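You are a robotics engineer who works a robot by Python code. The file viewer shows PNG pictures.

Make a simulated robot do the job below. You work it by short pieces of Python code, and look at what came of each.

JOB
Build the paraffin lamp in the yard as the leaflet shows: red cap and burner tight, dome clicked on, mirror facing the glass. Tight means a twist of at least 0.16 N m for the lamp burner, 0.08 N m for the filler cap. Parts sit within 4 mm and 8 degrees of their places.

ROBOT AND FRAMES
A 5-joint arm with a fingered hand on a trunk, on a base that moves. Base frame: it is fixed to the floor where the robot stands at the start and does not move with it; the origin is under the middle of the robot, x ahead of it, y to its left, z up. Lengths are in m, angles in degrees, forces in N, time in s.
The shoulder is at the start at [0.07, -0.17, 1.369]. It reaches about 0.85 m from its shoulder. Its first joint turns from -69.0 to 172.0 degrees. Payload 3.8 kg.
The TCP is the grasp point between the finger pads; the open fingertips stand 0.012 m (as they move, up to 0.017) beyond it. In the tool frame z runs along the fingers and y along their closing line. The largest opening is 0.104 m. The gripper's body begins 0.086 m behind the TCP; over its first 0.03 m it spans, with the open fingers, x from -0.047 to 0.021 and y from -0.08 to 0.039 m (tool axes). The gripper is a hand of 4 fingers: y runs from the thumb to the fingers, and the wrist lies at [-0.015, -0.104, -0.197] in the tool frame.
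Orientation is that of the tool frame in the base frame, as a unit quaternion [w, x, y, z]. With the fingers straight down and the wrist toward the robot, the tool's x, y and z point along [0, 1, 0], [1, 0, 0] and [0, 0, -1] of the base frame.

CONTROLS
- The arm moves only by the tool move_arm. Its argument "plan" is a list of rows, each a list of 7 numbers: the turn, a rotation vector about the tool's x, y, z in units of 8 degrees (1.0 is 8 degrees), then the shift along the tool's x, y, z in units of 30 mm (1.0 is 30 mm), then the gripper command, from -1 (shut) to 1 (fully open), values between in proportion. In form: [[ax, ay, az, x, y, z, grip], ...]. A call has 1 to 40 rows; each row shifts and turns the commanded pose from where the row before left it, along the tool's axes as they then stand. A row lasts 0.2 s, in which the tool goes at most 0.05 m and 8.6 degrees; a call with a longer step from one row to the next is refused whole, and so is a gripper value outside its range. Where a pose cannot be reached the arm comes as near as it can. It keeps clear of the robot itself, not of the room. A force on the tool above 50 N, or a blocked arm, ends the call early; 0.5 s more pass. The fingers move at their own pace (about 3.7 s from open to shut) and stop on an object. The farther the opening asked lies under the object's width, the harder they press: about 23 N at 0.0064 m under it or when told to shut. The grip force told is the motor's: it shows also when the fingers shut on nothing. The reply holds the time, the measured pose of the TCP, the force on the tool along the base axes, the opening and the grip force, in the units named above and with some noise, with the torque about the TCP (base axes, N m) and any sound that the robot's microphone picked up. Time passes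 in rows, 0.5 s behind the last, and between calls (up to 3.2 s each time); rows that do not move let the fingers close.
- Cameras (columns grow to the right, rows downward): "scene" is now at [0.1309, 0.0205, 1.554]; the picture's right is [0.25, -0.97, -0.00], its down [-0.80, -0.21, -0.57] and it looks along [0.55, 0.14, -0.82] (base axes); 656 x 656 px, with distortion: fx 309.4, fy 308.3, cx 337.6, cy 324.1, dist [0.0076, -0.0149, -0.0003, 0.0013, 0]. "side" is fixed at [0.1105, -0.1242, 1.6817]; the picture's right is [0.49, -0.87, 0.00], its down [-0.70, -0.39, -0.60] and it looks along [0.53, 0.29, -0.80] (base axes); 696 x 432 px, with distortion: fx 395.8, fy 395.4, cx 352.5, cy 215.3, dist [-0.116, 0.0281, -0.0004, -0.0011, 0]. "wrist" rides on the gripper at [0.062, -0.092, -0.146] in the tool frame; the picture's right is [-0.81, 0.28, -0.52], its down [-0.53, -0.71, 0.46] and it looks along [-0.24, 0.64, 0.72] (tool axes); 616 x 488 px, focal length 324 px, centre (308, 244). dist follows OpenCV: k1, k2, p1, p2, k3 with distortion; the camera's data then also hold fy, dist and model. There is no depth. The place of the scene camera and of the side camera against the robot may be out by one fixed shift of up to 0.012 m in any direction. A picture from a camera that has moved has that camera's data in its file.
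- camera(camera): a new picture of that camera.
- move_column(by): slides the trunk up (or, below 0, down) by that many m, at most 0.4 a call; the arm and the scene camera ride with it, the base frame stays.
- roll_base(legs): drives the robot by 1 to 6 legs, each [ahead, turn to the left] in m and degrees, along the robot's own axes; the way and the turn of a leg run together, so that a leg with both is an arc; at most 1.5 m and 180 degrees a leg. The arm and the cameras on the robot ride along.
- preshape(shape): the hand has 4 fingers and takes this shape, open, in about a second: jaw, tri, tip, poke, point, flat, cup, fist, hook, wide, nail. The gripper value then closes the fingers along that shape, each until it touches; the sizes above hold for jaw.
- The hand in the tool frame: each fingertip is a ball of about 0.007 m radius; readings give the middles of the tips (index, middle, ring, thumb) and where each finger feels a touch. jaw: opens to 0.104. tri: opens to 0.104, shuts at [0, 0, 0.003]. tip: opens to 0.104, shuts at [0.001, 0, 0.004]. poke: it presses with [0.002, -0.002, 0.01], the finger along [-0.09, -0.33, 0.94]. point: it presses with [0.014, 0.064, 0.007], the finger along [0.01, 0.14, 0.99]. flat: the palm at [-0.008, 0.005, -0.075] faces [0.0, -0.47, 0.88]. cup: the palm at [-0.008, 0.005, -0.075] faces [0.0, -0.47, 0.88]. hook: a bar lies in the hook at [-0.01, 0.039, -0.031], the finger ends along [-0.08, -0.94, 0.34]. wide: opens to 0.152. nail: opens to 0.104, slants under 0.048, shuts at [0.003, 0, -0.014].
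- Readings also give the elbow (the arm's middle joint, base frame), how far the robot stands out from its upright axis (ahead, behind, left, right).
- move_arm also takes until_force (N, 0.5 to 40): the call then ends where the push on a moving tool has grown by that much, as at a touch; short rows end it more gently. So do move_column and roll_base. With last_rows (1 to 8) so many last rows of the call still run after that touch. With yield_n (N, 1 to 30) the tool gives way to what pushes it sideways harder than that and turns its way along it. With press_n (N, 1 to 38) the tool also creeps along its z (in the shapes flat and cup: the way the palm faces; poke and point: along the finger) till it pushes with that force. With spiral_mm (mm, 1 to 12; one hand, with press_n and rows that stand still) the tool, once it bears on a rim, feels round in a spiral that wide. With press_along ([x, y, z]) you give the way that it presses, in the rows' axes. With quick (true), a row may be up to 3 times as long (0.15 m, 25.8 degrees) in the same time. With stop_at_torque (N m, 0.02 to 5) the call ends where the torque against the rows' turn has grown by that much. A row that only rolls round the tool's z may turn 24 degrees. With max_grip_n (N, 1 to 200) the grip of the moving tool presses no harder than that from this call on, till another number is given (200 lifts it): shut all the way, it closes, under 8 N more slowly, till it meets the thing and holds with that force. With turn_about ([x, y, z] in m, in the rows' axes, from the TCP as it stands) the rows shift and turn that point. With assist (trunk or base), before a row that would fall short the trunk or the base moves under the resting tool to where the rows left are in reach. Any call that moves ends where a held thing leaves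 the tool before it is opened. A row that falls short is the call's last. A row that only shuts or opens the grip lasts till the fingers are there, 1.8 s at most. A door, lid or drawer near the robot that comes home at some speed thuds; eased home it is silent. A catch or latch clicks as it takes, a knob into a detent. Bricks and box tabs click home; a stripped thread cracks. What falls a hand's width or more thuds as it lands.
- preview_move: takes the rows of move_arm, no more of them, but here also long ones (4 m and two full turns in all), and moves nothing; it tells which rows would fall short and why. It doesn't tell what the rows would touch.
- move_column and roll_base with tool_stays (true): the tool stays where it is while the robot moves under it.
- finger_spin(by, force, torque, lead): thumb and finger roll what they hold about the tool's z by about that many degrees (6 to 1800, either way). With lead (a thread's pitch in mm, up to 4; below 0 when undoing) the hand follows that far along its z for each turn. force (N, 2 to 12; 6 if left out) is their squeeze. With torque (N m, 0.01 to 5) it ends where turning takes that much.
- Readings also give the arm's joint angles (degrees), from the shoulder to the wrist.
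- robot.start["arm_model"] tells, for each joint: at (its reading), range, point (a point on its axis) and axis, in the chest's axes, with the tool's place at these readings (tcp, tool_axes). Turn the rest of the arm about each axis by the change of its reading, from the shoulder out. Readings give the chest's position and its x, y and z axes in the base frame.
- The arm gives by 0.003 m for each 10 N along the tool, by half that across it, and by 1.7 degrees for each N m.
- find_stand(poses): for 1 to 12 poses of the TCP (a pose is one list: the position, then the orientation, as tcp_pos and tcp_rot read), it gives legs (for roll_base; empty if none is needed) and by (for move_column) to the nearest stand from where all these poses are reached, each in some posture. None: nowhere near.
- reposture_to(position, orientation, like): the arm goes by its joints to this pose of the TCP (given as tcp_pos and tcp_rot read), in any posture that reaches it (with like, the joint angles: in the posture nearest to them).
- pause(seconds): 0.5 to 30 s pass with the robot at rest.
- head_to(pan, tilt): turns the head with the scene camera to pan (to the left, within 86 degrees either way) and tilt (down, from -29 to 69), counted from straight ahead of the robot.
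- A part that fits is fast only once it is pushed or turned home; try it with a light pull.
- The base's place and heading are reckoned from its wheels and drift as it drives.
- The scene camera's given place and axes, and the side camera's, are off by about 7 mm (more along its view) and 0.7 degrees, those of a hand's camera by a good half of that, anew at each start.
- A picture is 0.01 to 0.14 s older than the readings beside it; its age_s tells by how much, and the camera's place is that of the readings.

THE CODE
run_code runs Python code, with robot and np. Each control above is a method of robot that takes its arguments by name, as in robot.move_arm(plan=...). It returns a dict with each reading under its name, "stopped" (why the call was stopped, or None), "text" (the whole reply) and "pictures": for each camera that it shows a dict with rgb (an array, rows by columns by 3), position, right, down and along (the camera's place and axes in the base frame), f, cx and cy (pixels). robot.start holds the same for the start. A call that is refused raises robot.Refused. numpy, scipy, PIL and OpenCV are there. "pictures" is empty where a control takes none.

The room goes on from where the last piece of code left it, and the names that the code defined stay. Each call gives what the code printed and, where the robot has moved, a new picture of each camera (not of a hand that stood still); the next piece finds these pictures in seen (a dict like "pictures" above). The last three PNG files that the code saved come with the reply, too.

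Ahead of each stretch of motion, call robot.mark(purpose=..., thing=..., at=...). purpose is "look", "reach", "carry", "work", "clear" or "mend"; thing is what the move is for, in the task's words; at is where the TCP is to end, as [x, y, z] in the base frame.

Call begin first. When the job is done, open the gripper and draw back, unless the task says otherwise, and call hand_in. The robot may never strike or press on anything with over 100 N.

Request:
begin()

```text
The code runs in /workdir/runs/start0.
t: 0.0
tcp_pos: [0.487, -0.3548, 1.0271]
tcp_rot: [-0.001, 0.707, 0.707, -0.001]
wrist_force: [0.0, 0.0, 0.2]
ft_torque: [-0.01, -0.02, 0.04]
finger_gap: 0.1036
gripper_force: 0.0
shape: jaw
fingertips: [[0.0055, 0.0574, 0.0036], [-0.011, 0.0593, 0.004], [-0.028, 0.0592, 0.0008], [-0.0003, -0.0594, 0.0026]]
joint angles: [-53.0, 129.2, 0.0, 112.4, 0.0, -22.4, 129.2]
elbow: [0.2615, -0.432, 1.4759]
trunk travel left (down, up): [-0.821, 0.119]
robot x, y, heading: [-0.0015, -0.0017, -0.1]
stands out: [0.564, 0.272, 0.309, 0.509]
chest position: [0.0005, -0.0007, 1.3678]
chest axes: [[1.0, 0.0, -0.0001], [0.0, 1.0, 0.0002], [0.0001, -0.0002, 1.0]]
head pan, tilt: [14.5, 55.2]
at 0 s; pictures: scene, wrist, side
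```

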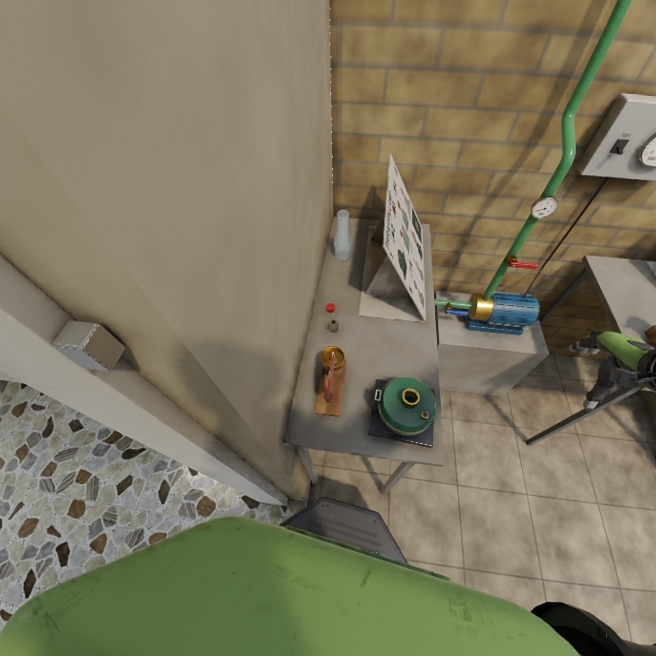

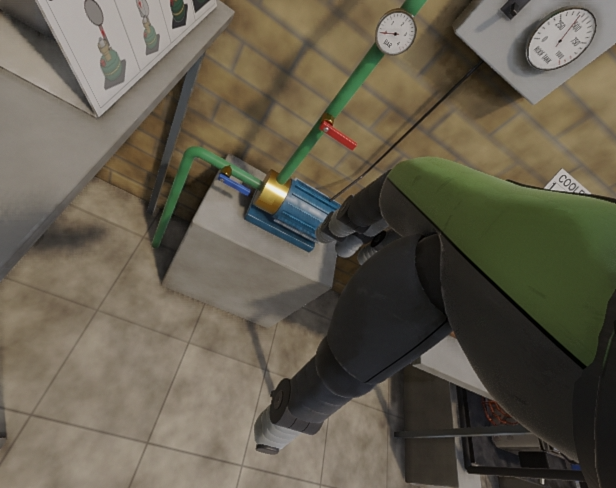

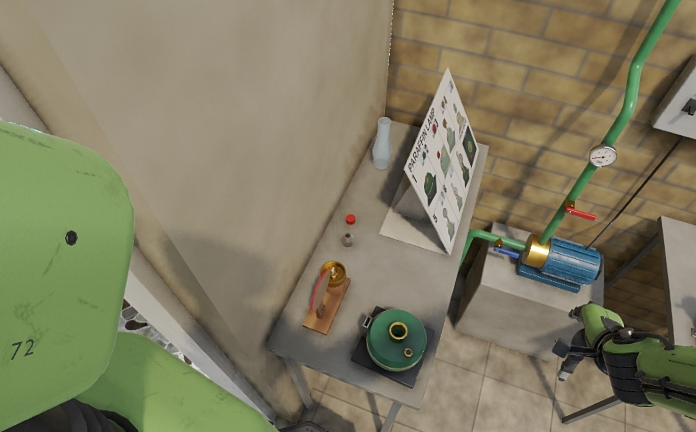

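```python
import numpy as np, cv2, json
from PIL import Image
print(robot.start.keys())
for k,v in robot.start.items():
    if k not in('pictures','text'): print(k, v)
for c,p in robot.start['pictures'].items():
    print(c,{k:(v if k!='rgb' else v.shape) for k,v in p.items()})
def crop(p,x0,y0,x1,y1,s,name):
    im=Image.fromarray(np.asarray(p['rgb']).astype(np.uint8)).crop((x0,y0,x1,y1)).resize((int((x1-x0)*s),int((y1-y0)*s)),Image.LANCZOS)
    im.save(name)
P0=robot.start['pictures']
crop(P0['scene'],280,140,460,470,4,'a.png')
crop(P0['side'],270,200,460,410,5,'b.png')
crop(P0['side'],370,55,500,265,6,'c.png')
print([m for m in dir(robot) if not m.startswith('_')])
```

```text
dict_keys(['stopped', 'text', 't', 'tcp_pos', 'tcp_rot', 'wrist_force', 'ft_torque', 'finger_gap', 'gripper_force', 'shape', 'fingertips', 'joint angles', 'elbow', 'trunk travel left (down, up)', 'robot x, y, heading', 'stands out', 'chest position', 'chest axes', 'head pan, tilt', 'pictures', 'arm_model'])
stopped None
t 0.0
tcp_pos [0.487, -0.3548, 1.0271]
tcp_rot [-0.001, 0.707, 0.707, -0.001]
wrist_force [0.0, 0.0, 0.2]
ft_torque [-0.01, -0.02, 0.04]
finger_gap 0.1036
gripper_force 0.0
shape jaw
fingertips [[0.0055, 0.0574, 0.0036], [-0.011, 0.0593, 0.004], [-0.028, 0.0592, 0.0008], [-0.0003, -0.0594, 0.0026]]
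joint angles [-53.0, 129.2, 0.0, 112.4, 0.0, -22.4, 129.2]
elbow [0.2615, -0.432, 1.4759]
trunk travel left (down, up) [-0.821, 0.119]
robot x, y, heading [-0.0015, -0.0017, -0.1]
stands out [0.564, 0.272, 0.309, 0.509]
chest position [0.0005, -0.0007, 1.3678]
chest axes [[1.0, 0.0, -0.0001], [0.0, 1.0, 0.0002], [0.0001, -0.0002, 1.0]]
head pan, tilt [14.5, 55.2]
arm_model {'at': [-53.0, 129.22, 0.0, 112.41, 0.0, -22.41, 129.21], 'range': [[-66.0, 170.0], [-23.0, 147.0], [0.0, 0.0], [2.0, 144.0], [0.0, 0.0], [-115.0, 115.0], [-172.0, 172.0]], 'point': [[0.0699, -0.1001, 0.0001], [0.0699, -0.1692, 0.0001], [0.1214, -0.2481, 0.0389], [0.2592, -0.4323, 0.1057], [0.3128, -0.4267, 0.027], [0.383, -0.3698, -0.1433], [0.4161, -0.3698, -0.1872]], 'axis': [[0.0, -1.0, 0.0002], [-0.6019, 0.0002, 0.7986], [0.0, 0.0, 0.0], [0.6187, 0.6324, 0.4661], [0.0, 0.0, 0.0], [0.6187, 0.6324, 0.4661], [0.6018, -0.0001, -0.7986]], 'slides': [False, False, False, False, False, False, False], 'tcp': [0.4874, -0.3549, -0.3406], 'tool_axes': [[-0.0001, 1.0, -0.0003], [1.0, 0.0001, 0.0], [0.0, -0.0003, -1.0]]}
scene {'position': array([0.1309, 0.0205, 1.554 ]), 'right': array([ 2.500e-01, -9.682e-01, -3.000e-04]), 'down': array([-0.7951, -0.2052, -0.5707]), 'along': array([ 0.5525,  0.1429, -0.8212]), 'f': 309.4, 'cx': 337.6, 'cy': 324.1, 'fy': 308.3, 'dist': array([ 0.0076, -0.0149, -0.0003,  0.0013,  0.    ]), 'model': 'radial', 'age_s': 0.03, 'rgb': (656, 656, 3)}
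wrist {'position': array([ 0.3948, -0.2922,  1.1748]), 'right': array([ 0.2751, -0.8102,  0.5176]), 'down': array([-0.7129, -0.5332, -0.4556]), 'along': array([ 0.6451, -0.2436, -0.7242]), 'f': 323.6, 'cx': 308.0, 'cy': 244.0, 'age_s': 0.045, 'rgb': (488, 616, 3)}
side {'position': array([ 0.1105, -0.1242,  1.6817]), 'right': array([ 0.4875, -0.8731,  0.    ]), 'down': array([-0.6976, -0.3894, -0.6015]), 'along': array([ 0.5252,  0.2932, -0.7989]), 'f': 395.8, 'cx': 352.5, 'cy': 215.3, 'fy': 395.4, 'dist': array([-0.116 ,  0.0281, -0.0004, -0.0011,  0.    ]), 'model': 'radial', 'age_s': 0.078, 'rgb': (432, 696, 3)}
['Refused', 'start']
at 0 s; pictures: a.png, b.png, c.png
```

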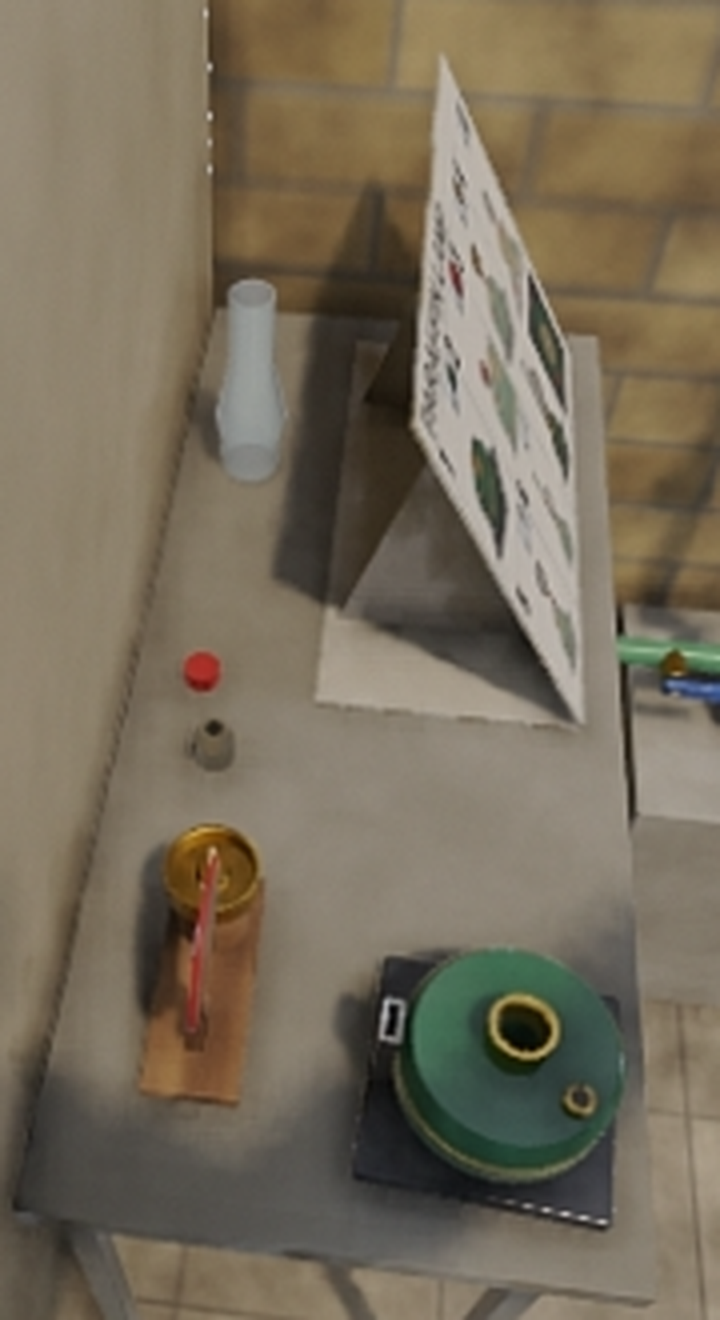

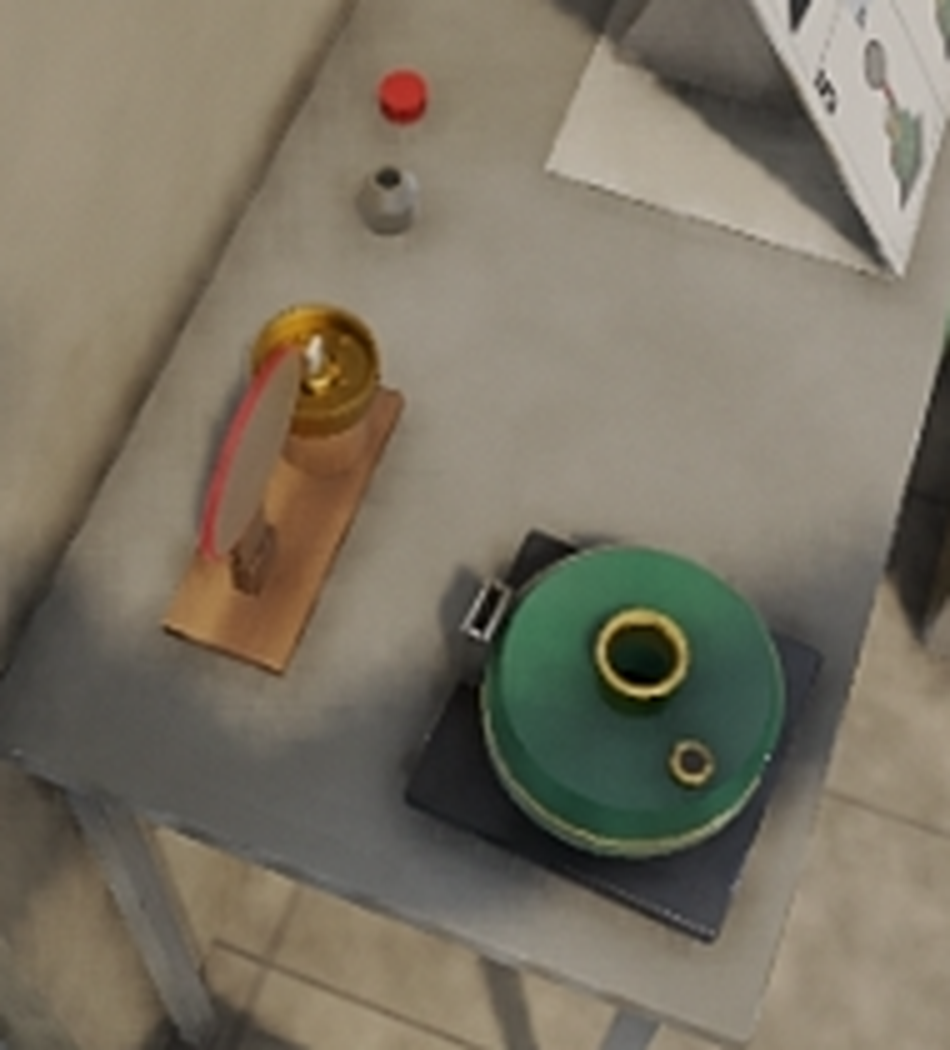

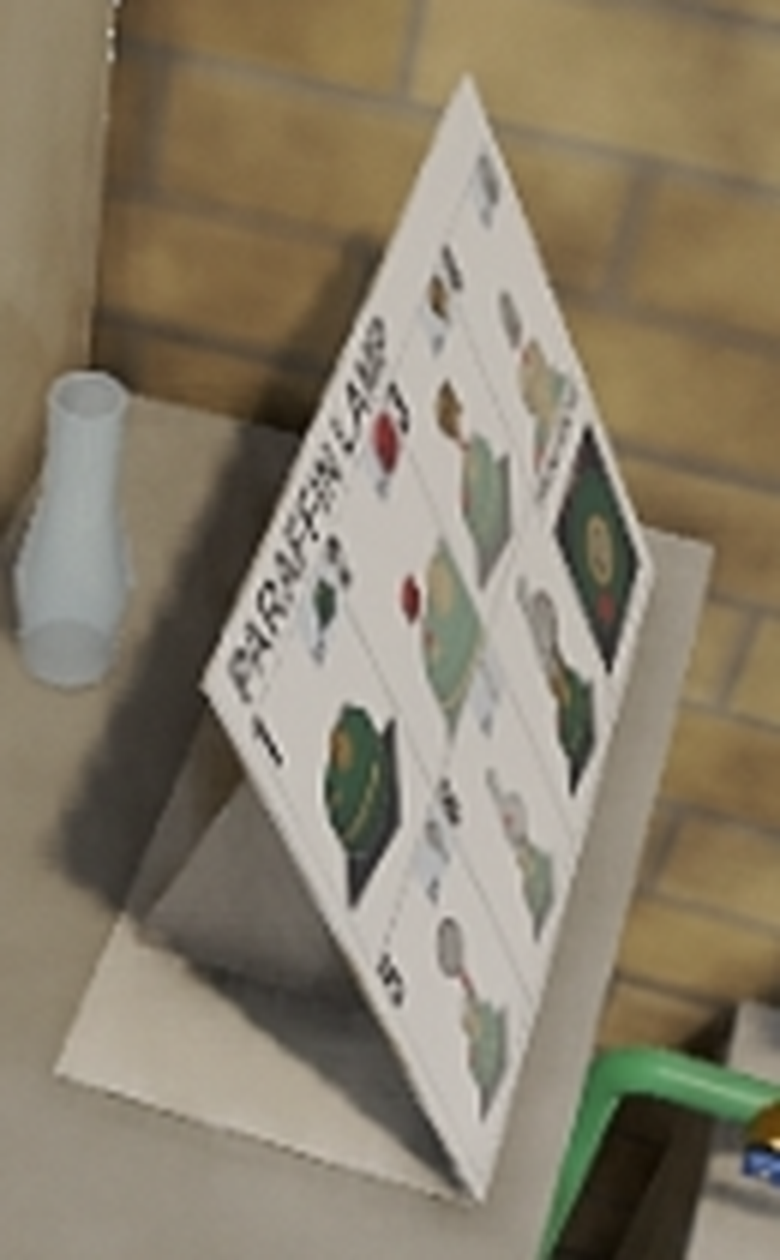

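```python
from scipy.spatial.transform import Rotation as Rot
def Kof(p):
    return np.array([[p['f'],0,p['cx']],[0,p.get('fy',p['f']),p['cy']],[0,0,1.]]), np.array(p.get('dist',np.zeros(5)),float)
def Rcam(p):
    M=np.array([p['right'],p['down'],p['along']],float)
    u,s,vt=np.linalg.svd(M); return u@vt
def ray(p,u,v):
    K,D=Kof(p)
    n=cv2.undistortPoints(np.array([[[u,v]]],float),K,D)[0,0]
    d=Rcam(p).T@np.array([n[0],n[1],1.]); return np.array(p['position'],float),d/np.linalg.norm(d)
def proj(p,X):
    K,D=Kof(p); X=np.atleast_2d(np.array(X,float))
    Xc=(X-p['position'])@Rcam(p).T
    uv,_=cv2.projectPoints(Xc,np.zeros(3),np.zeros(3),K,D); return uv[:,0,:]
def onz(p,u,v,z):
    o,d=ray(p,u,v); return o+d*(z-o[2])/d[2]
def tri(obs):
    A=np.zeros((3,3));b=np.zeros(3);rs=[]
    for p,u,v in obs:
        o,d=ray(p,u,v);M=np.eye(3)-np.outer(d,d);A+=M;b+=M@o;rs.append((o,d))
    X=np.linalg.solve(A,b)
    return X,[round(float(np.linalg.norm(np.cross(X-o,d))),4) for o,d in rs]
def snap(cam,n=6):
    ps=[robot.camera(camera=cam)['pictures'][cam] for i in range(n)]
    p=dict(ps[-1]); p['rgb']=np.mean([q['rgb'].astype(float) for q in ps],0).round().astype(np.uint8)
    for k in('position','right','down','along'): p[k]=np.mean([q[k] for q in ps],0)
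    return p
r=robot.camera(camera='side'); print(r['text'])
S0={c:snap(c,8) for c in('scene','side','wrist')}
print(robot.camera(camera='side')['text'])
np.set_printoptions(precision=4,suppress=True)
src=np.float32([[370+203/6,55+688/6],[370+467/6,55+72/6],[370+655/6,55+570/6],[370+481/6,55+1203/6]])-0.5
H=cv2.getPerspectiveTransform(src,np.float32([[0,0],[1200,0],[1200,850],[0,850]]))
Image.fromarray(cv2.warpPerspective(S0['side']['rgb'],H,(1200,850),flags=cv2.INTER_CUBIC)).save('a.png')
crop(S0['wrist'],0,0,260,140,4,'b.png')
def sc(u,v): return (S0['scene'],280+u/4-.5,140+v/4-.5)
def sd(u,v): return (S0['side'],270+u/5-.5,200+v/5-.5)
def sd2(u,v): return (S0['side'],370+u/6-.5,55+v/6-.5)
for n,o in dict(neck=[sc(524,1027),sd(642,653)],fill=[sc(579,1099),sd(691,762)],slot=[sc(392,1021),sd(487,610)],cap=[sc(202,668),sd(403,92)],dome=[sc(214,727),sd(387,178)],
  burner=[sc(212,868),sd(316,360)],glasstop=[sc(252,294),sd2(88,395)],glassbot=[sc(250,460),sd2(68,652)],tabNL=[sc(15,1212),sd(-20,745)],tabNR=[sc(655,1297),sd(752,1042)],tabFR=[sc(598,338),sd2(714,541)],
  plateNR=[sc(611,1220),sd(712,935)],plateNL=[sc(354,1175),sd(405,797)],woodNL=[sc(139,1093),sd(164,627)],woodNR=[sc(238,1102),sd(283,670)],leafTL=[sc(413,430),sd2(203,688)],leafTR=[sc(442,54),sd2(467,72)],leafBL=[sc(583,723),sd2(481,1203)]).items():
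    print(n,*tri(o))
```

```text
taken
taken
neck [ 0.3986 -0.0649  0.9451] [0.0034, 0.0034]
fill [ 0.3753 -0.0992  0.926 ] [0.0034, 0.0034]
slot [0.3952 0.0003 0.9192] [0.0039, 0.0039]
cap [0.6182 0.1665 0.8996] [0.0034, 0.0034]
dome [0.5608 0.1425 0.9167] [0.0042, 0.0042]
burner [0.4528 0.1151 0.936 ] [0.0039, 0.0039]
glasstop [0.8292 0.187  1.0426] [0.0012, 0.0012]
glassbot [0.8221 0.1843 0.9003] [0.0026, 0.0026]
tabNL [0.2727 0.1902 0.795 ] [0.0064, 0.0064]
tabNR [ 0.315  -0.1677  0.8277] [0.0028, 0.0028]
tabFR [ 1.0505 -0.0579  0.8928] [0.0009, 0.0009]
plateNR [ 0.3388 -0.1347  0.8591] [0.0041, 0.0041]
plateNL [0.3322 0.0029 0.8438] [0.0038, 0.0038]
woodNL [0.3448 0.1318 0.8491] [0.0042, 0.0042]
woodNR [0.3526 0.0749 0.8535] [0.0043, 0.0043]
leafTL [0.6304 0.0526 1.1201] [0.0032, 0.0032]
leafTR [0.9995 0.0986 1.1299] [0.0003, 0.0003]
leafBL [ 0.6533 -0.0875  0.8766] [0.0038, 0.0038]
at 0 s; pictures: a.png, b.png
```

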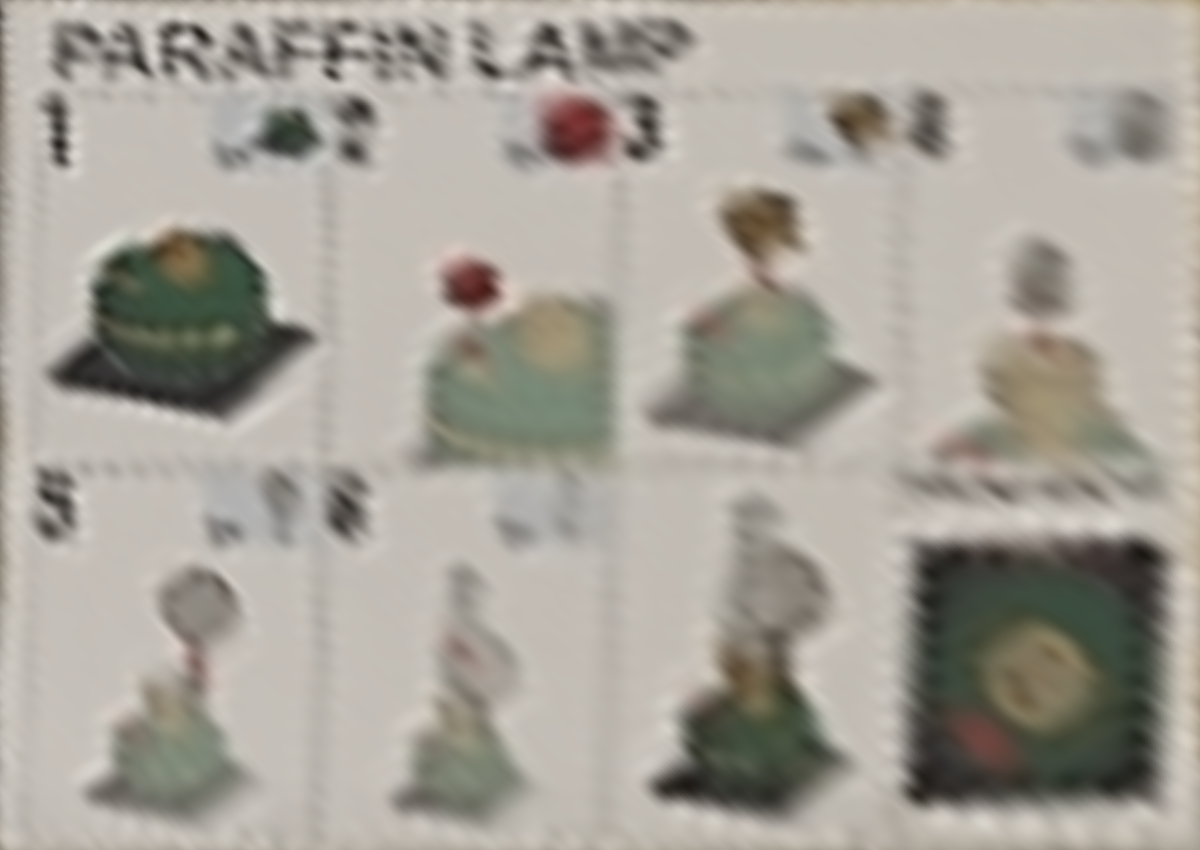

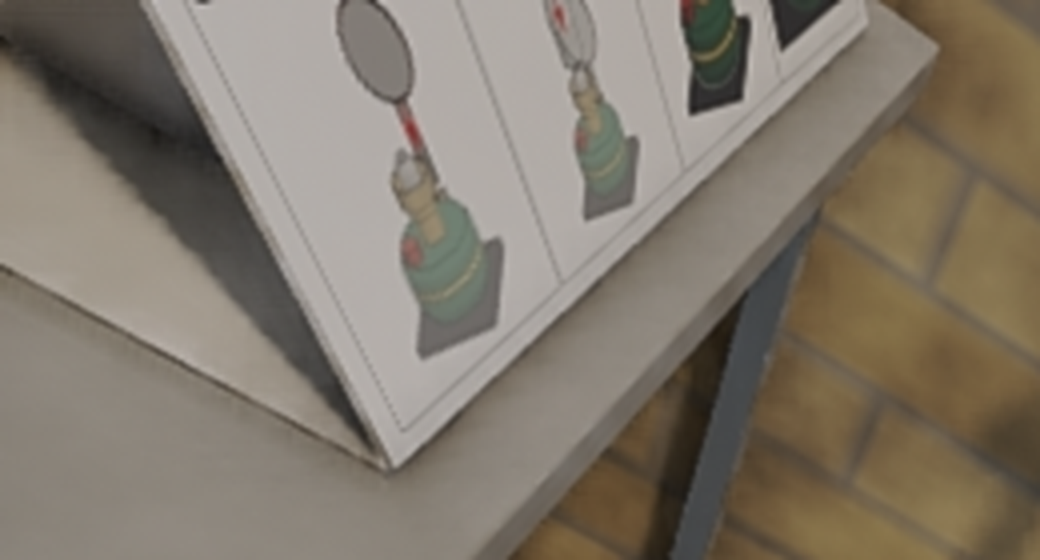

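```python
from scipy.optimize import least_squares
AM=robot.start['arm_model']
q0=np.array(AM['at']);JP=np.array(AM['point']);JA=np.array(AM['axis']);JR=np.array(AM['range']);ACT=[0,1,3,5,6]
T0p=np.array(AM['tcp']);T0R=np.array(AM['tool_axes']).T
def rodr(a,th):
    a=a/np.linalg.norm(a);K=np.array([[0,-a[2],a[1]],[a[2],0,-a[0]],[-a[1],a[0],0]]);return np.eye(3)+np.sin(th)*K+(1-np.cos(th))*K@K
def fk(q5,full=False):
    R=np.eye(3);t=np.zeros(3);pts=[]
    for i,j in enumerate(ACT):
        pts.append(R@JP[j]+t)
        Rj=rodr(JA[j],np.radians(q5[i]-q0[j]));tj=JP[j]-Rj@JP[j]
        t=R@tj+t;R=R@Rj
    if full: return R@T0p+t,R@T0R,np.array(pts)
    return R@T0p+t,R@T0R
lo=JR[ACT,0];hi=JR[ACT,1]
def ik_down(p,seeds=12,zdir=np.array([0,0,-1.])):
    rng=np.random.default_rng(0);sols=[]
    for s in range(seeds):
        x0=q0[ACT] if s==0 else rng.uniform(lo,hi)
        f=lambda q:np.r_[(fk(q)[0]-p)*10,fk(q)[1][:,2]-zdir]
        r=least_squares(f,x0,bounds=(lo,hi),max_nfev=60)
        if r.cost<1e-7 and not any(np.abs(r.x-s_).max()<1 for s_ in sols): sols.append(r.x)
    return sols
def yawof(R): return np.degrees(np.arctan2(R[1,1],R[0,1]))
import time;t=time.time()
for name,p in dict(neck=[0.40,-0.065,0.97],cap=[0.63,0.17,0.87],burner=[0.455,0.115,0.93],start=[0.487,-0.355,1.027]).items():
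    for ch in (1.48,1.368,1.25,1.15):
        ss=ik_down(np.array(p)-[0,0,ch])
        print(name,ch,[(np.round(s).tolist(),round(yawof(fk(s)[1])),np.round(fk(s,True)[2][2]+[0,0,ch],2).tolist()) for s in ss])
print(time.time()-t)
```

```text
neck 1.48 [([-14.0, -14.0, 113.0, -64.0, -23.0], 15, [0.02, -0.09, 1.15])]
neck 1.368 [([-8.0, -17.0, 131.0, -90.0, -29.0], 22, [0.06, -0.07, 1.04])]
neck 1.25 []
neck 1.15 []
cap 1.48 []
cap 1.368 []
cap 1.25 []
cap 1.15 []
burner 1.48 []
burner 1.368 []
burner 1.25 []
burner 1.15 []
start 1.48 [([3.0, 25.0, 103.0, -79.0, 45.0], -40, [0.12, -0.31, 1.18])]
start 1.368 [([-53.0, 129.0, 112.0, -23.0, 129.0], 0, [0.26, -0.43, 1.47]), ([13.0, 28.0, 115.0, -104.0, 50.0], -50, [0.17, -0.33, 1.08])]
start 1.25 [([-41.0, 129.0, 90.0, 46.0, 77.0], 67, [0.23, -0.43, 1.39])]
start 1.15 [([-35.0, 136.0, 80.0, 70.0, 71.0], 84, [0.23, -0.41, 1.33])]
4.1897711753845215
at 0 s; pictures: none, as the robot has not moved
```

```python
def rodrN(a,th):
    a=a/np.linalg.norm(a);K=np.array([[0,-a[2],a[1]],[a[2],0,-a[0]],[-a[1],a[0],0]])
    return np.eye(3)+np.sin(th)[:,None,None]*K+(1-np.cos(th))[:,None,None]*(K@K)
def fkN(Q):
    N=len(Q);R=np.tile(np.eye(3),(N,1,1));t=np.zeros((N,3));pts=[];axs=[]
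    for i,j in enumerate(ACT):
        pts.append(R@JP[j]+t);axs.append(R@(JA[j]/np.linalg.norm(JA[j])))
        Rj=rodrN(JA[j],np.radians(Q[:,i]-q0[j]));tj=JP[j]-Rj@JP[j]
        t=np.einsum('nij,nj->ni',R,tj)+t;R=R@Rj
    return R@T0p+t,R@T0R,np.stack(pts,1),np.stack(axs,1)
def ikN(P,Q,zdir=np.array([0,0,-1.]),it=40):
    Q=Q.copy()
    for k in range(it):
        p,R,pts,axs=fkN(Q);z=R[:,:,2]
        e=np.c_[(P-p)*3,zdir-z]
        J=np.concatenate([np.cross(axs,p[:,None]-pts)*3,np.cross(axs,z[:,None])],2)
        dq=np.linalg.solve(J@J.transpose(0,2,1)+1e-4*np.eye(5),(J@e[:,:,None]))[:,:,0]
        dq=np.degrees(dq);m=np.abs(dq).max(1,keepdims=True);dq*=np.minimum(1,20/np.maximum(m,1e-9))
        Q=np.clip(Q+dq,lo,hi)
    p,R,pts,axs=fkN(Q)
    ok=(np.linalg.norm(P-p,axis=1)<5e-4)&(np.linalg.norm(R[:,:,2]-zdir,axis=1)<3e-3)
    return Q,ok,np.degrees(np.arctan2(R[:,1,1],R[:,0,1])),pts
xs=np.arange(0.25,0.86,0.05);ys=np.arange(0.2,-0.66,-0.05)
G=np.array([[x,y] for x in xs for y in ys])
for dz in(-0.6,-0.5,-0.4,-0.3):
  for seed in([10,0,90,-60,0],[-40,110,100,-20,120]):
    P=np.c_[G,np.full(len(G),dz)]
    Q,ok,yw,pts=ikN(P,np.tile(np.array(seed,float),(len(G),1)))
    if seed[0]<0: ok&=Q[:,1]>70
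    print('dz',dz,seed);print('     '+' '.join('%5.2f'%y for y in ys))
    for i,x in enumerate(xs):
        print('%.2f '%x+' '.join('%5d'%yw[i*len(ys)+j] if ok[i*len(ys)+j] else '    .' for j in range(len(ys))))
crop(S0['scene'],0,0,656,656,2,'a.png');crop(S0['side'],0,0,696,432,2,'b.png');crop(S0['wrist'],0,0,616,488,2,'c.png')
```

```text
-0.05 -0.10 -0.15 -0.20 -0.25 -0.30 -0.35 -0.40 -0.45 -0.50 -0.55 -0.60 -0.65
0.25     .     .     .     .     .     .     .     .     .     .     .     .     .    33    27    15     0   -30
0.30     .     .     .     .     .     .     .     .     .     .     .     .     .     .   -13     .     .     .
0.35     .     .     .     .     .     .     .     .     .     .     .     .     .     .     .     .     .     .
0.40     .     .     .     .     .     .     .     .     .     .     .     .     .     .     .     .     .     .
0.45     .     .     .     .     .     .     .     .     .     .     .     .     .     .     .     .     .     .
0.50     .     .     .     .     .     .     .     .     .     .     .     .     .     .     .     .     .     .
0.55     .     .     .     .     .     .     .     .     .     .     .     .     .     .     .     .     .     .
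0.60     .     .     .     .     .     .     .     .     .     .     .     .     .     .     .     .     .     .
0.65     .     .     .     .     .     .     .     .     .     .     .     .     .     .     .     .     .     .
0.70     .     .     .     .     .     .     .     .     .     .     .     .     .     .     .     .     .     .
0.75     .     .     .     .     .     .     .     .     .     .     .     .     .     .     .     .     .     .
0.80     .     .     .     .     .     .     .     .     .     .     .     .     .     .     .     .     .     .
0.85     .     .     .     .     .     .     .     .     .     .     .     .     .     .     .     .     .     .
dz -0.4 [10, 0, 90, -60, 0]
      0.20  0.15  0.10  0.05  0.00 -0.05 -0.10 -0.15 -0.20 -0.25 -0.30 -0.35 -0.40 -0.45 -0.50 -0.55 -0.60 -0.65
0.25     .     .     .     .     .     .     .     .     .     .     .     .     .     .     .     .     .     .
0.30     .     .     .     .     .     .     .     .     .     .   -35   -60     .     .     .     .     .     .
0.35     .     .     .     .     .     .    12     0   -10   -22   -37   -56   -86     .     .     .     .  -171
0.40     .     .     .     .     .    25    12     0   -10   -22   -36   -52   -71   -98     .     .  -164  -137
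0.45     .     .     .     .     .    24    12     0   -10   -21   -33   -47   -62   -78   -94  -107  -111  -109
0.50     .     .     .     .    33    22    11     0    -9   -20   -31   -42   -54   -66   -77   -85   -90   -89
0.55     .     .     .    39    30    20    10     0    -8   -18   -28   -38   -48   -57   -65   -72   -74   -72
0.60     .     .     .    35    27    18     9     0    -8   -17   -25   -34   -42   -50   -56   -60   -61     .
0.65     .     .    37    31    24    16     8     0    -7   -15   -23   -30   -37   -43   -48   -48     .     .
0.70     .     .    31    26    20    14     7     0    -6   -13   -20   -26   -32   -36     .     .     .     .
0.75     .     .     .     .     .    12     6     0    -5   -11   -16     .     .     .     .     .     .     .
0.80     .     .     .     .     .     .     .     .     .     .     .     .     .     .     .     .     .     .
0.85     .     .     .     .     .     .     .     .     .     .     .     .     .     .     .     .     .     .
dz -0.4 [-40, 110, 100, -20, 120]
      0.20  0.15  0.10  0.05  0.00 -0.05 -0.10 -0.15 -0.20 -0.25 -0.30 -0.35 -0.40 -0.45 -0.50 -0.55 -0.60 -0.65
0.25     .     .     .     .     .     .     .     .     .     .     .     .     .     .     .     .     .    31
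0.30     .     .     .     .     .     .     .     .     .     .     .     .     .     .     .    68    40    18
0.35     .     .     .     .     .     .     .     .     .     .     .    94     .    83    60    41    21     0
0.40     .     .     .     .     .     .     .     .     .     .     .     .    32    34    26    13    -5   -29
0.45     .     .     .     .     .     .     .     .     .     .     .     .     .   -19   -19   -23   -31     .
0.50     .     .     .     .     .     .     .     .     .     .     .     .     .     .     .     .     .     .
0.55     .     .     .     .     .     .     .     .     .     .     .     .     .     .     .     .     .     .
0.60     .     .     .     .     .     .     .     .     .     .     .     .     .     .     .     .     .     .
0.65     .     .     .     .     .     .     .     .     .     .     .     .     .     .     .     .     .     .
0.70     .     .     .     .     .     .     .     .     .     .     .     .     .     .     .     .     .     .
0.75     .     .     .     .     .     .     .     .     .     .     .     .     .     .     .     .     .     .
0.80     .     .     .     .     .     .     .     .     .     .     .     .     .     .     .     .     .     .
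0.85     .     .     .     .     .     .     .     .     .     .     .     .     .     .     .     .     .     .
dz -0.3 [10, 0, 90, -60, 0]
      0.20  0.15  0.10  0.05  0.00 -0.05 -0.10 -0.15 -0.20 -0.25 -0.30 -0.35 -0.40 -0.45 -0.50 -0.55 -0.60 -0.65
0.25     .     .     .     .     .     .     .     .     .     .     .     .     .     .     .     .     .     .
0.30     .     .     .     .     .     .     .     .     .     .     .     .     .     .     .     .     .     .
0.35     .     .     .     .     .     .     .     .     .     .     .     .     .     .     .     .     .     .
0.40     .     .     .     .     .     .    16     .     .     .     .     .     .     .     .     .     .     .
0.45     .     .     .     .     .    29    14     1   -12   -26   -41     .     .     .     .     .  -118  -114
0.50     .     .     .     .    38    26    13     1   -11   -23   -36   -49   -62   -74   -85   -92   -95   -94
0.55     .     .     .     .    33    23    12     0   -10   -21   -32   -43   -53   -63   -71   -77   -79   -78
0.60     .     .     .    38    29    20    10     0    -9   -18   -28   -37   -46   -54   -60   -64   -66   -61
0.65     .     .     .    33    25    17     9     0    -7   -16   -25   -32   -40   -46   -51   -53   -48     .
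0.70     .     .    33    28    22    15     8     0    -6   -14   -21   -28   -34   -38   -41     .     .     .
0.75     .     .     .    22    18    12     6     0    -5   -12   -18   -23   -26     .     .     .     .     .
0.80     .     .     .     .     .     .     .     .     .     .     .     .     .     .     .     .     .     .
0.85     .     .     .     .     .     .     .     .     .     .     .     .     .     .     .     .     .     .
dz -0.3 [-40, 110, 100, -20, 120]
      0.20  0.15  0.10  0.05  0.00 -0.05 -0.10 -0.15 -0.20 -0.25 -0.30 -0.35 -0.40 -0.45 -0.50 -0.55 -0.60 -0.65
0.25     .     .     .     .     .     .     .     .     .     .     .     .     .     .     .     .     .     .
0.30     .     .     .     .     .     .     .     .     .     .     .     .     .     .     .     .     .    53
0.35     .     .     .     .     .     .     .     .    70     .     .     .     .     .     .     .    65    36
0.40     .     .     .     .     .     .     .     .     .     .     .     .     .     .     .    65    41    20
0.45     .     .     .     .     .     .     .     .     .     6    48    66    70    64    52    37    19     0
0.50     .     .     .     .     .     .     .     .     .     .     7    20    29    28    21    10    -2   -18
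0.55     .     .     .     .     .     .     .     .     .     .     .     1     2     1    -2    -9   -19     .
0.60     .     .     .     .     .     .     .     .     .     .     .     .    -6    -9   -13     .     .     .
0.65     .     .     .     .     .     .     .     .     .     .     .     .     .     .     .     .     .     .
0.70     .     .     .     .     .     .     .     .     .     .     .     .     .     .     .     .     .     .
0.75     .     .     .     .     .     .     .     .     .     .     .     .     .     .     .     .     .     .
0.80     .     .     .     .     .     .     .     .     .     .     .     .     .     .     .     .     .     .
0.85     .     .     .     .     .     .     .     .     .     .     .     .     .     .     .     .     .     .
at 0 s; pictures: a.png, b.png, c.png
```

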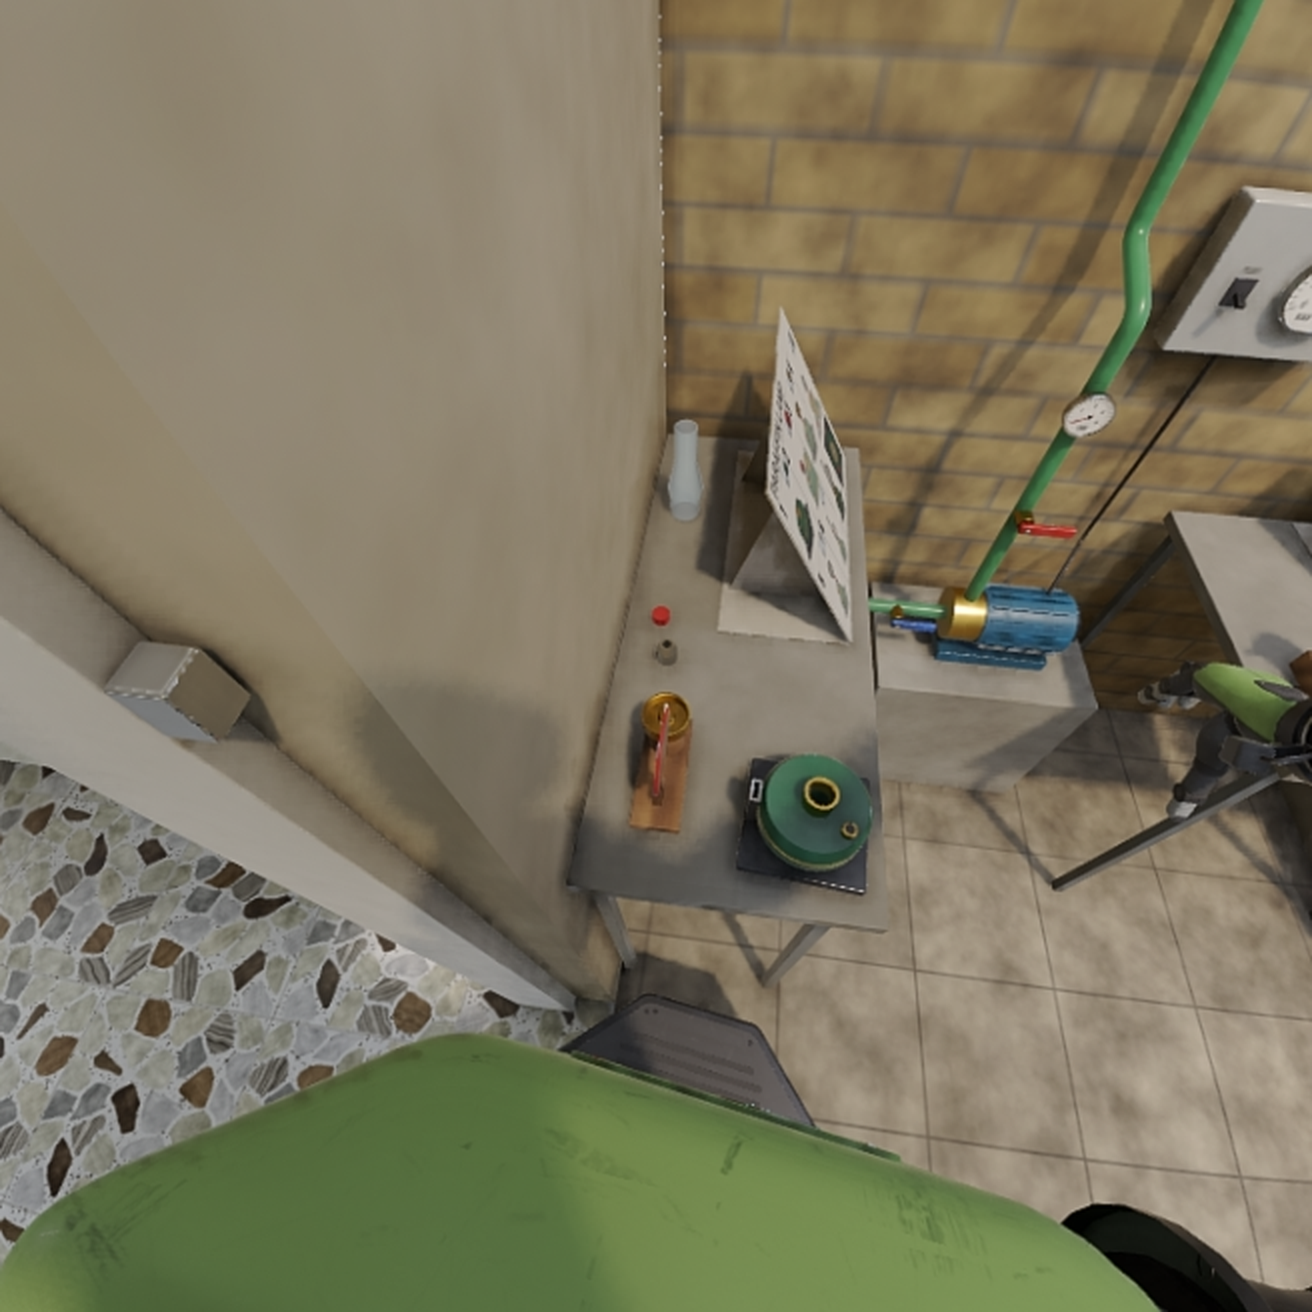

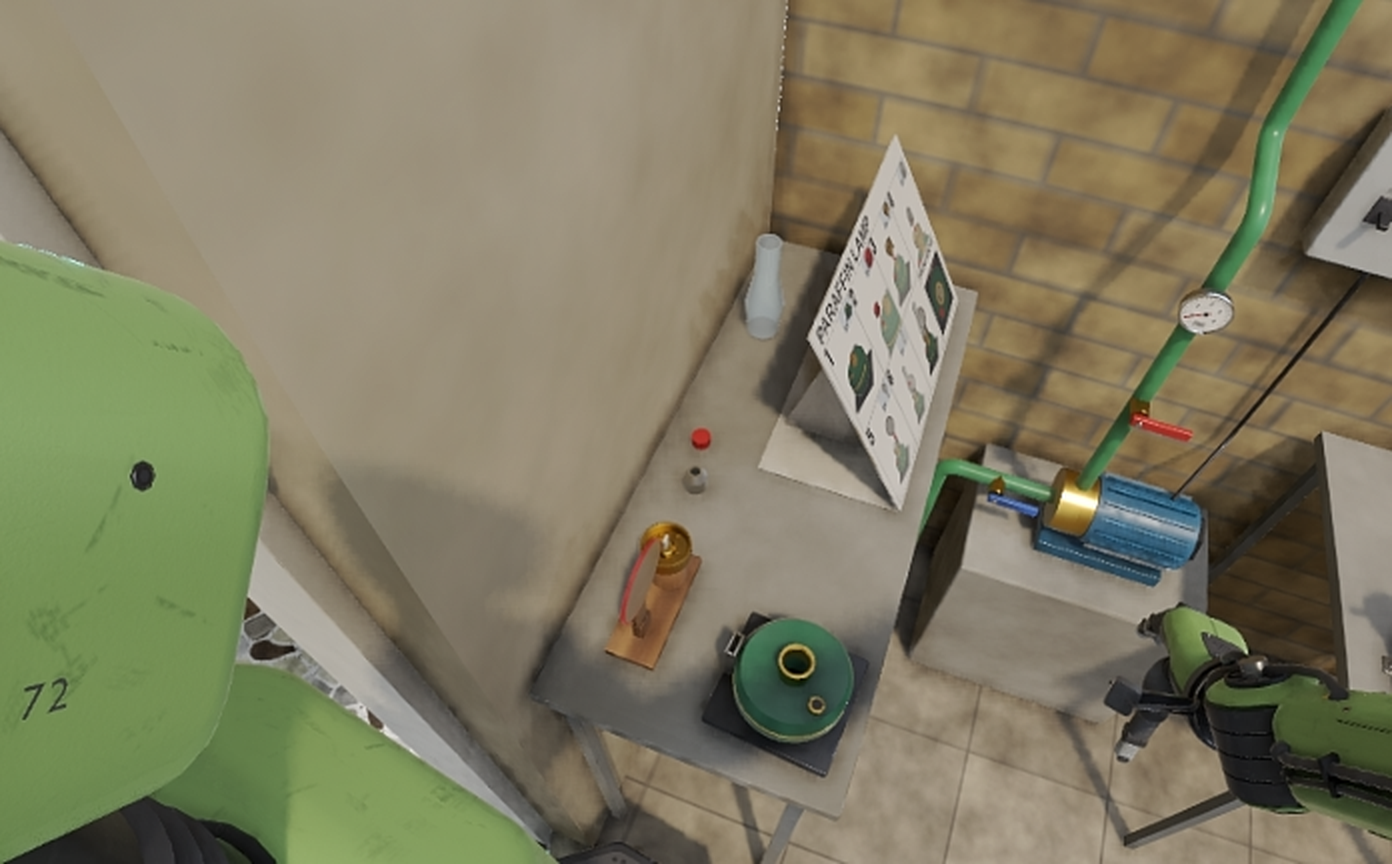

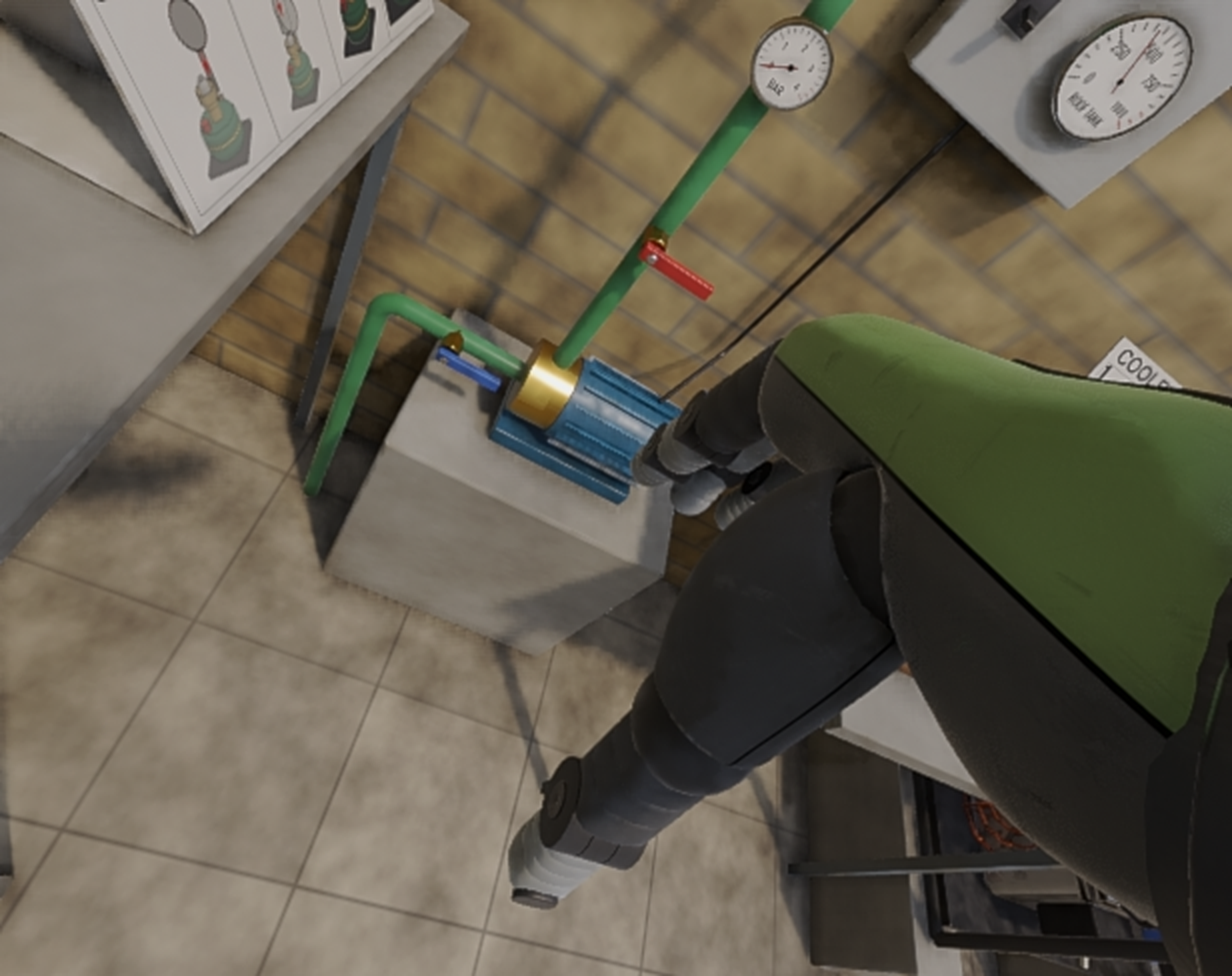

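```python
def h(u,v): return (u/2-.5+.25,v/2-.5+.25)
for c,pts in dict(scene=[(905,838),(1029,852),(915,970),(1055,989),(1156,868),(1188,1008)],side=[(968,752),(1110,793)],wrist=[(378,686),(531,741),(194,621),(296,885),(485,932),(62,828)]).items():
    print(c,[onz(S0[c],*h(*q),0)[:2].round(3).tolist() for q in pts])
C=[ (dict(scene=(1090,417),side=(1205,314),wrist=(792,68)),None),
(dict(scene=(1026,527),side=(1141,423),wrist=(653,259)),None),
(dict(scene=(1076,532),side=(1191,436),wrist=(711,294)),None),
(dict(scene=(1162,348),side=(1306,253),wrist=(910,64)),None),
(dict(scene=(858.5,449),side=(977.5,290),wrist=(469,24)),'T'),
(dict(scene=(851,641),side=(900,511),wrist=(197,234)),None),
(dict(scene=(878,688),side=(957,567),wrist=(387,446)),None),
(dict(scene=(1097,706),wrist=(663,575)),None),
(dict(scene=(1011,792),side=(1101,725),wrist=(533,657)),0),
(dict(side=(911,660),wrist=(326,570)),0),
(dict(scene=(905,838),side=(968,752),wrist=(378,686)),0),
(dict(scene=(1029,852),side=(1110,793),wrist=(531,741)),0),
(dict(scene=(887,928.5),side=(840.5,816)),'T'),
(dict(scene=(567.5,884),side=(531,695)),'T'),
(dict(scene=(718,631),side=(758,468)),None),
(dict(scene=(822,793.5),side=(796.8,661.2)),None),
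(dict(scene=(849.5,829.5),side=(816.4,704.8)),None),
(dict(scene=(756,790.5),side=(734.8,644)),None),
(dict(scene=(661,614),side=(701.2,436.8)),None),
(dict(scene=(667,643.5),side=(694.8,471.2)),None),
(dict(scene=(686,427),side=(769.3,241.7)),None),
(dict(scene=(766.5,495),side=(807.7,339.3)),None),
(dict(scene=(781,307),side=(895.7,134)),None),
(dict(scene=(1179,808),side=(1127,751)),(0.4276,-0.3551,1.0245)),
]
names='gauge valve valveend box tabFR leafBL blkTL blkTR blkBR blkBL t1 t2 tabNR tabNL leafbaseNL neck fill slot cap dome glasstop leafTL leafTR thumb'.split()
def adj(p,d):
    q=dict(p);R=Rot.from_rotvec(np.radians(d[3:6])).as_matrix()
    q['position']=np.array(p['position'])+d[:3]
    for k in('right','down','along'): q[k]=R@np.array(p[k])
    return q
cams=['scene','side','wrist']
X0=np.array([tri([(S0[c],*h(*uv)) for c,uv in o.items()])[0] for o,_ in C])
def res(x):
    D=x[:18].reshape(3,6);zt=x[18];X=x[19:].reshape(-1,3);r=[]
    for i,c in enumerate(cams):
        p=adj(S0[c],D[i]);idx=[k for k,(o,_) in enumerate(C) if c in o]
        r.append(((proj(p,X[idx])-np.array([h(*C[k][0][c]) for k in idx]))/0.5).ravel())
        r.append(D[i,:3]/[.007,.007,.003][i]);r.append(D[i,3:]/[.6,.6,.35][i])
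    for k,(o,z) in enumerate(C):
        if z=='T': r.append([(X[k,2]-zt)/.001])
        elif z==0: r.append([X[k,2]/.002])
        elif z is not None: r.append((X[k]-z)/.003)
    return np.concatenate(r)
sol=least_squares(res,np.r_[np.zeros(18),0.85,X0.ravel()],loss='soft_l1',x_scale='jac')
D0=sol.x[:18].reshape(3,6);print(D0,sol.x[18],sol.cost)
for n,X in zip(names,sol.x[19:].reshape(-1,3)): print(n,X)
A0={c:adj(S0[c],D0[i]) for i,c in enumerate(cams)}
def plan_view(p,z,x0,x1,y0,y1,res_,name=None,grid=0.1):
    xs=np.arange(x1,x0,-res_);ys=np.arange(y1,y0,-res_)
    XX,YY=np.meshgrid(xs,ys,indexing='ij');Pw=np.c_[XX.ravel(),YY.ravel(),np.full(XX.size,z)]
    K,D=Kof(p);Xc=(Pw-p['position'])@Rcam(p).T;x=Xc[:,0]/Xc[:,2];y=Xc[:,1]/Xc[:,2];r2=x*x+y*y
    f=1+D[0]*r2+D[1]*r2*r2;xd=x*f+2*D[2]*x*y+D[3]*(r2+2*x*x);yd=y*f+D[2]*(r2+2*y*y)+2*D[3]*x*y
    u=K[0,0]*xd+K[0,2];v=K[1,1]*yd+K[1,2];u[(Xc[:,2]<=0)|(r2>3)]=-10
    im=cv2.remap(p['rgb'],u.reshape(XX.shape).astype(np.float32),v.reshape(XX.shape).astype(np.float32),cv2.INTER_CUBIC)
    if grid:
        for gx in np.arange(np.ceil(x0/grid)*grid,x1,grid):
            cv2.putText(im,'%.2f'%gx,(0,int((x1-gx)/res_)),0,.45,(255,255,0),1)
            for gy in np.arange(np.ceil(y0/grid)*grid,y1,grid):
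                cv2.drawMarker(im,(int(round((y1-gy)/res_)),int(round((x1-gx)/res_))),(0,255,255),0,6,1)
                cv2.putText(im,'%.2f'%gy,(int((y1-gy)/res_),12),0,.45,(255,255,0),1)
    if name: Image.fromarray(im).save(name)
    return im
plan_view(A0['scene'],0,-0.4,1.3,-1.3,0.7,0.002,'a.png')
plan_view(A0['scene'],sol.x[18],0.2,1.15,-0.3,0.4,0.001,'b.png',0.05);
```

```text
scene [[0.757, -0.413], [0.798, -0.712], [0.457, -0.448], [0.495, -0.75], [0.834, -1.013], [0.526, -1.032]]
side [[0.75, -0.396], [0.806, -0.692]]
wrist [[0.758, -0.412], [0.795, -0.709], [0.72, -0.113], [0.462, -0.45], [0.498, -0.749], [0.424, -0.15]]
[[-0.0021 -0.0047 -0.0041  0.3116 -0.0464  0.1584]
 [ 0.0029  0.0025  0.0045 -0.131  -0.0511 -0.7633]
 [ 0.0016  0.0011 -0.001   0.0571  0.218   0.1194]] 0.812491699809597 29.38651205586455
gauge [ 1.0169 -0.3505  1.0201]
valve [ 1.0141 -0.3574  0.8097]
valveend [ 1.0073 -0.4268  0.8234]
box [ 1.1742 -0.4541  1.0508]
tabFR [ 1.1558 -0.0642  0.8126]
leafBL [ 0.6933 -0.0939  0.8211]
blkTL [ 0.9058 -0.2209  0.4137]
blkTR [ 0.9729 -0.6681  0.4117]
blkBR [ 0.9408 -0.6525  0.0002]
blkBL [ 0.8902 -0.2275 -0.0001]
t1 [ 0.7544 -0.4076 -0.0003]
t2 [ 0.7959 -0.7045  0.    ]
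tabNR [ 0.3198 -0.171   0.8124]
tabNL [0.2744 0.1856 0.8124]
leafbaseNL [0.6666 0.0962 0.8206]
neck [ 0.4088 -0.0677  0.9232]
fill [ 0.3837 -0.1028  0.9059]
slot [ 0.4064 -0.0003  0.8949]
cap [0.67   0.1836 0.8294]
dome [0.601  0.1552 0.8572]
glasstop [0.9094 0.2071 0.9806]
leafTL [0.6691 0.0556 1.0846]
leafTR [1.091  0.1069 1.0812]
thumb [ 0.4259 -0.3559  1.0257]
at 0 s; pictures: a.png, b.png
```

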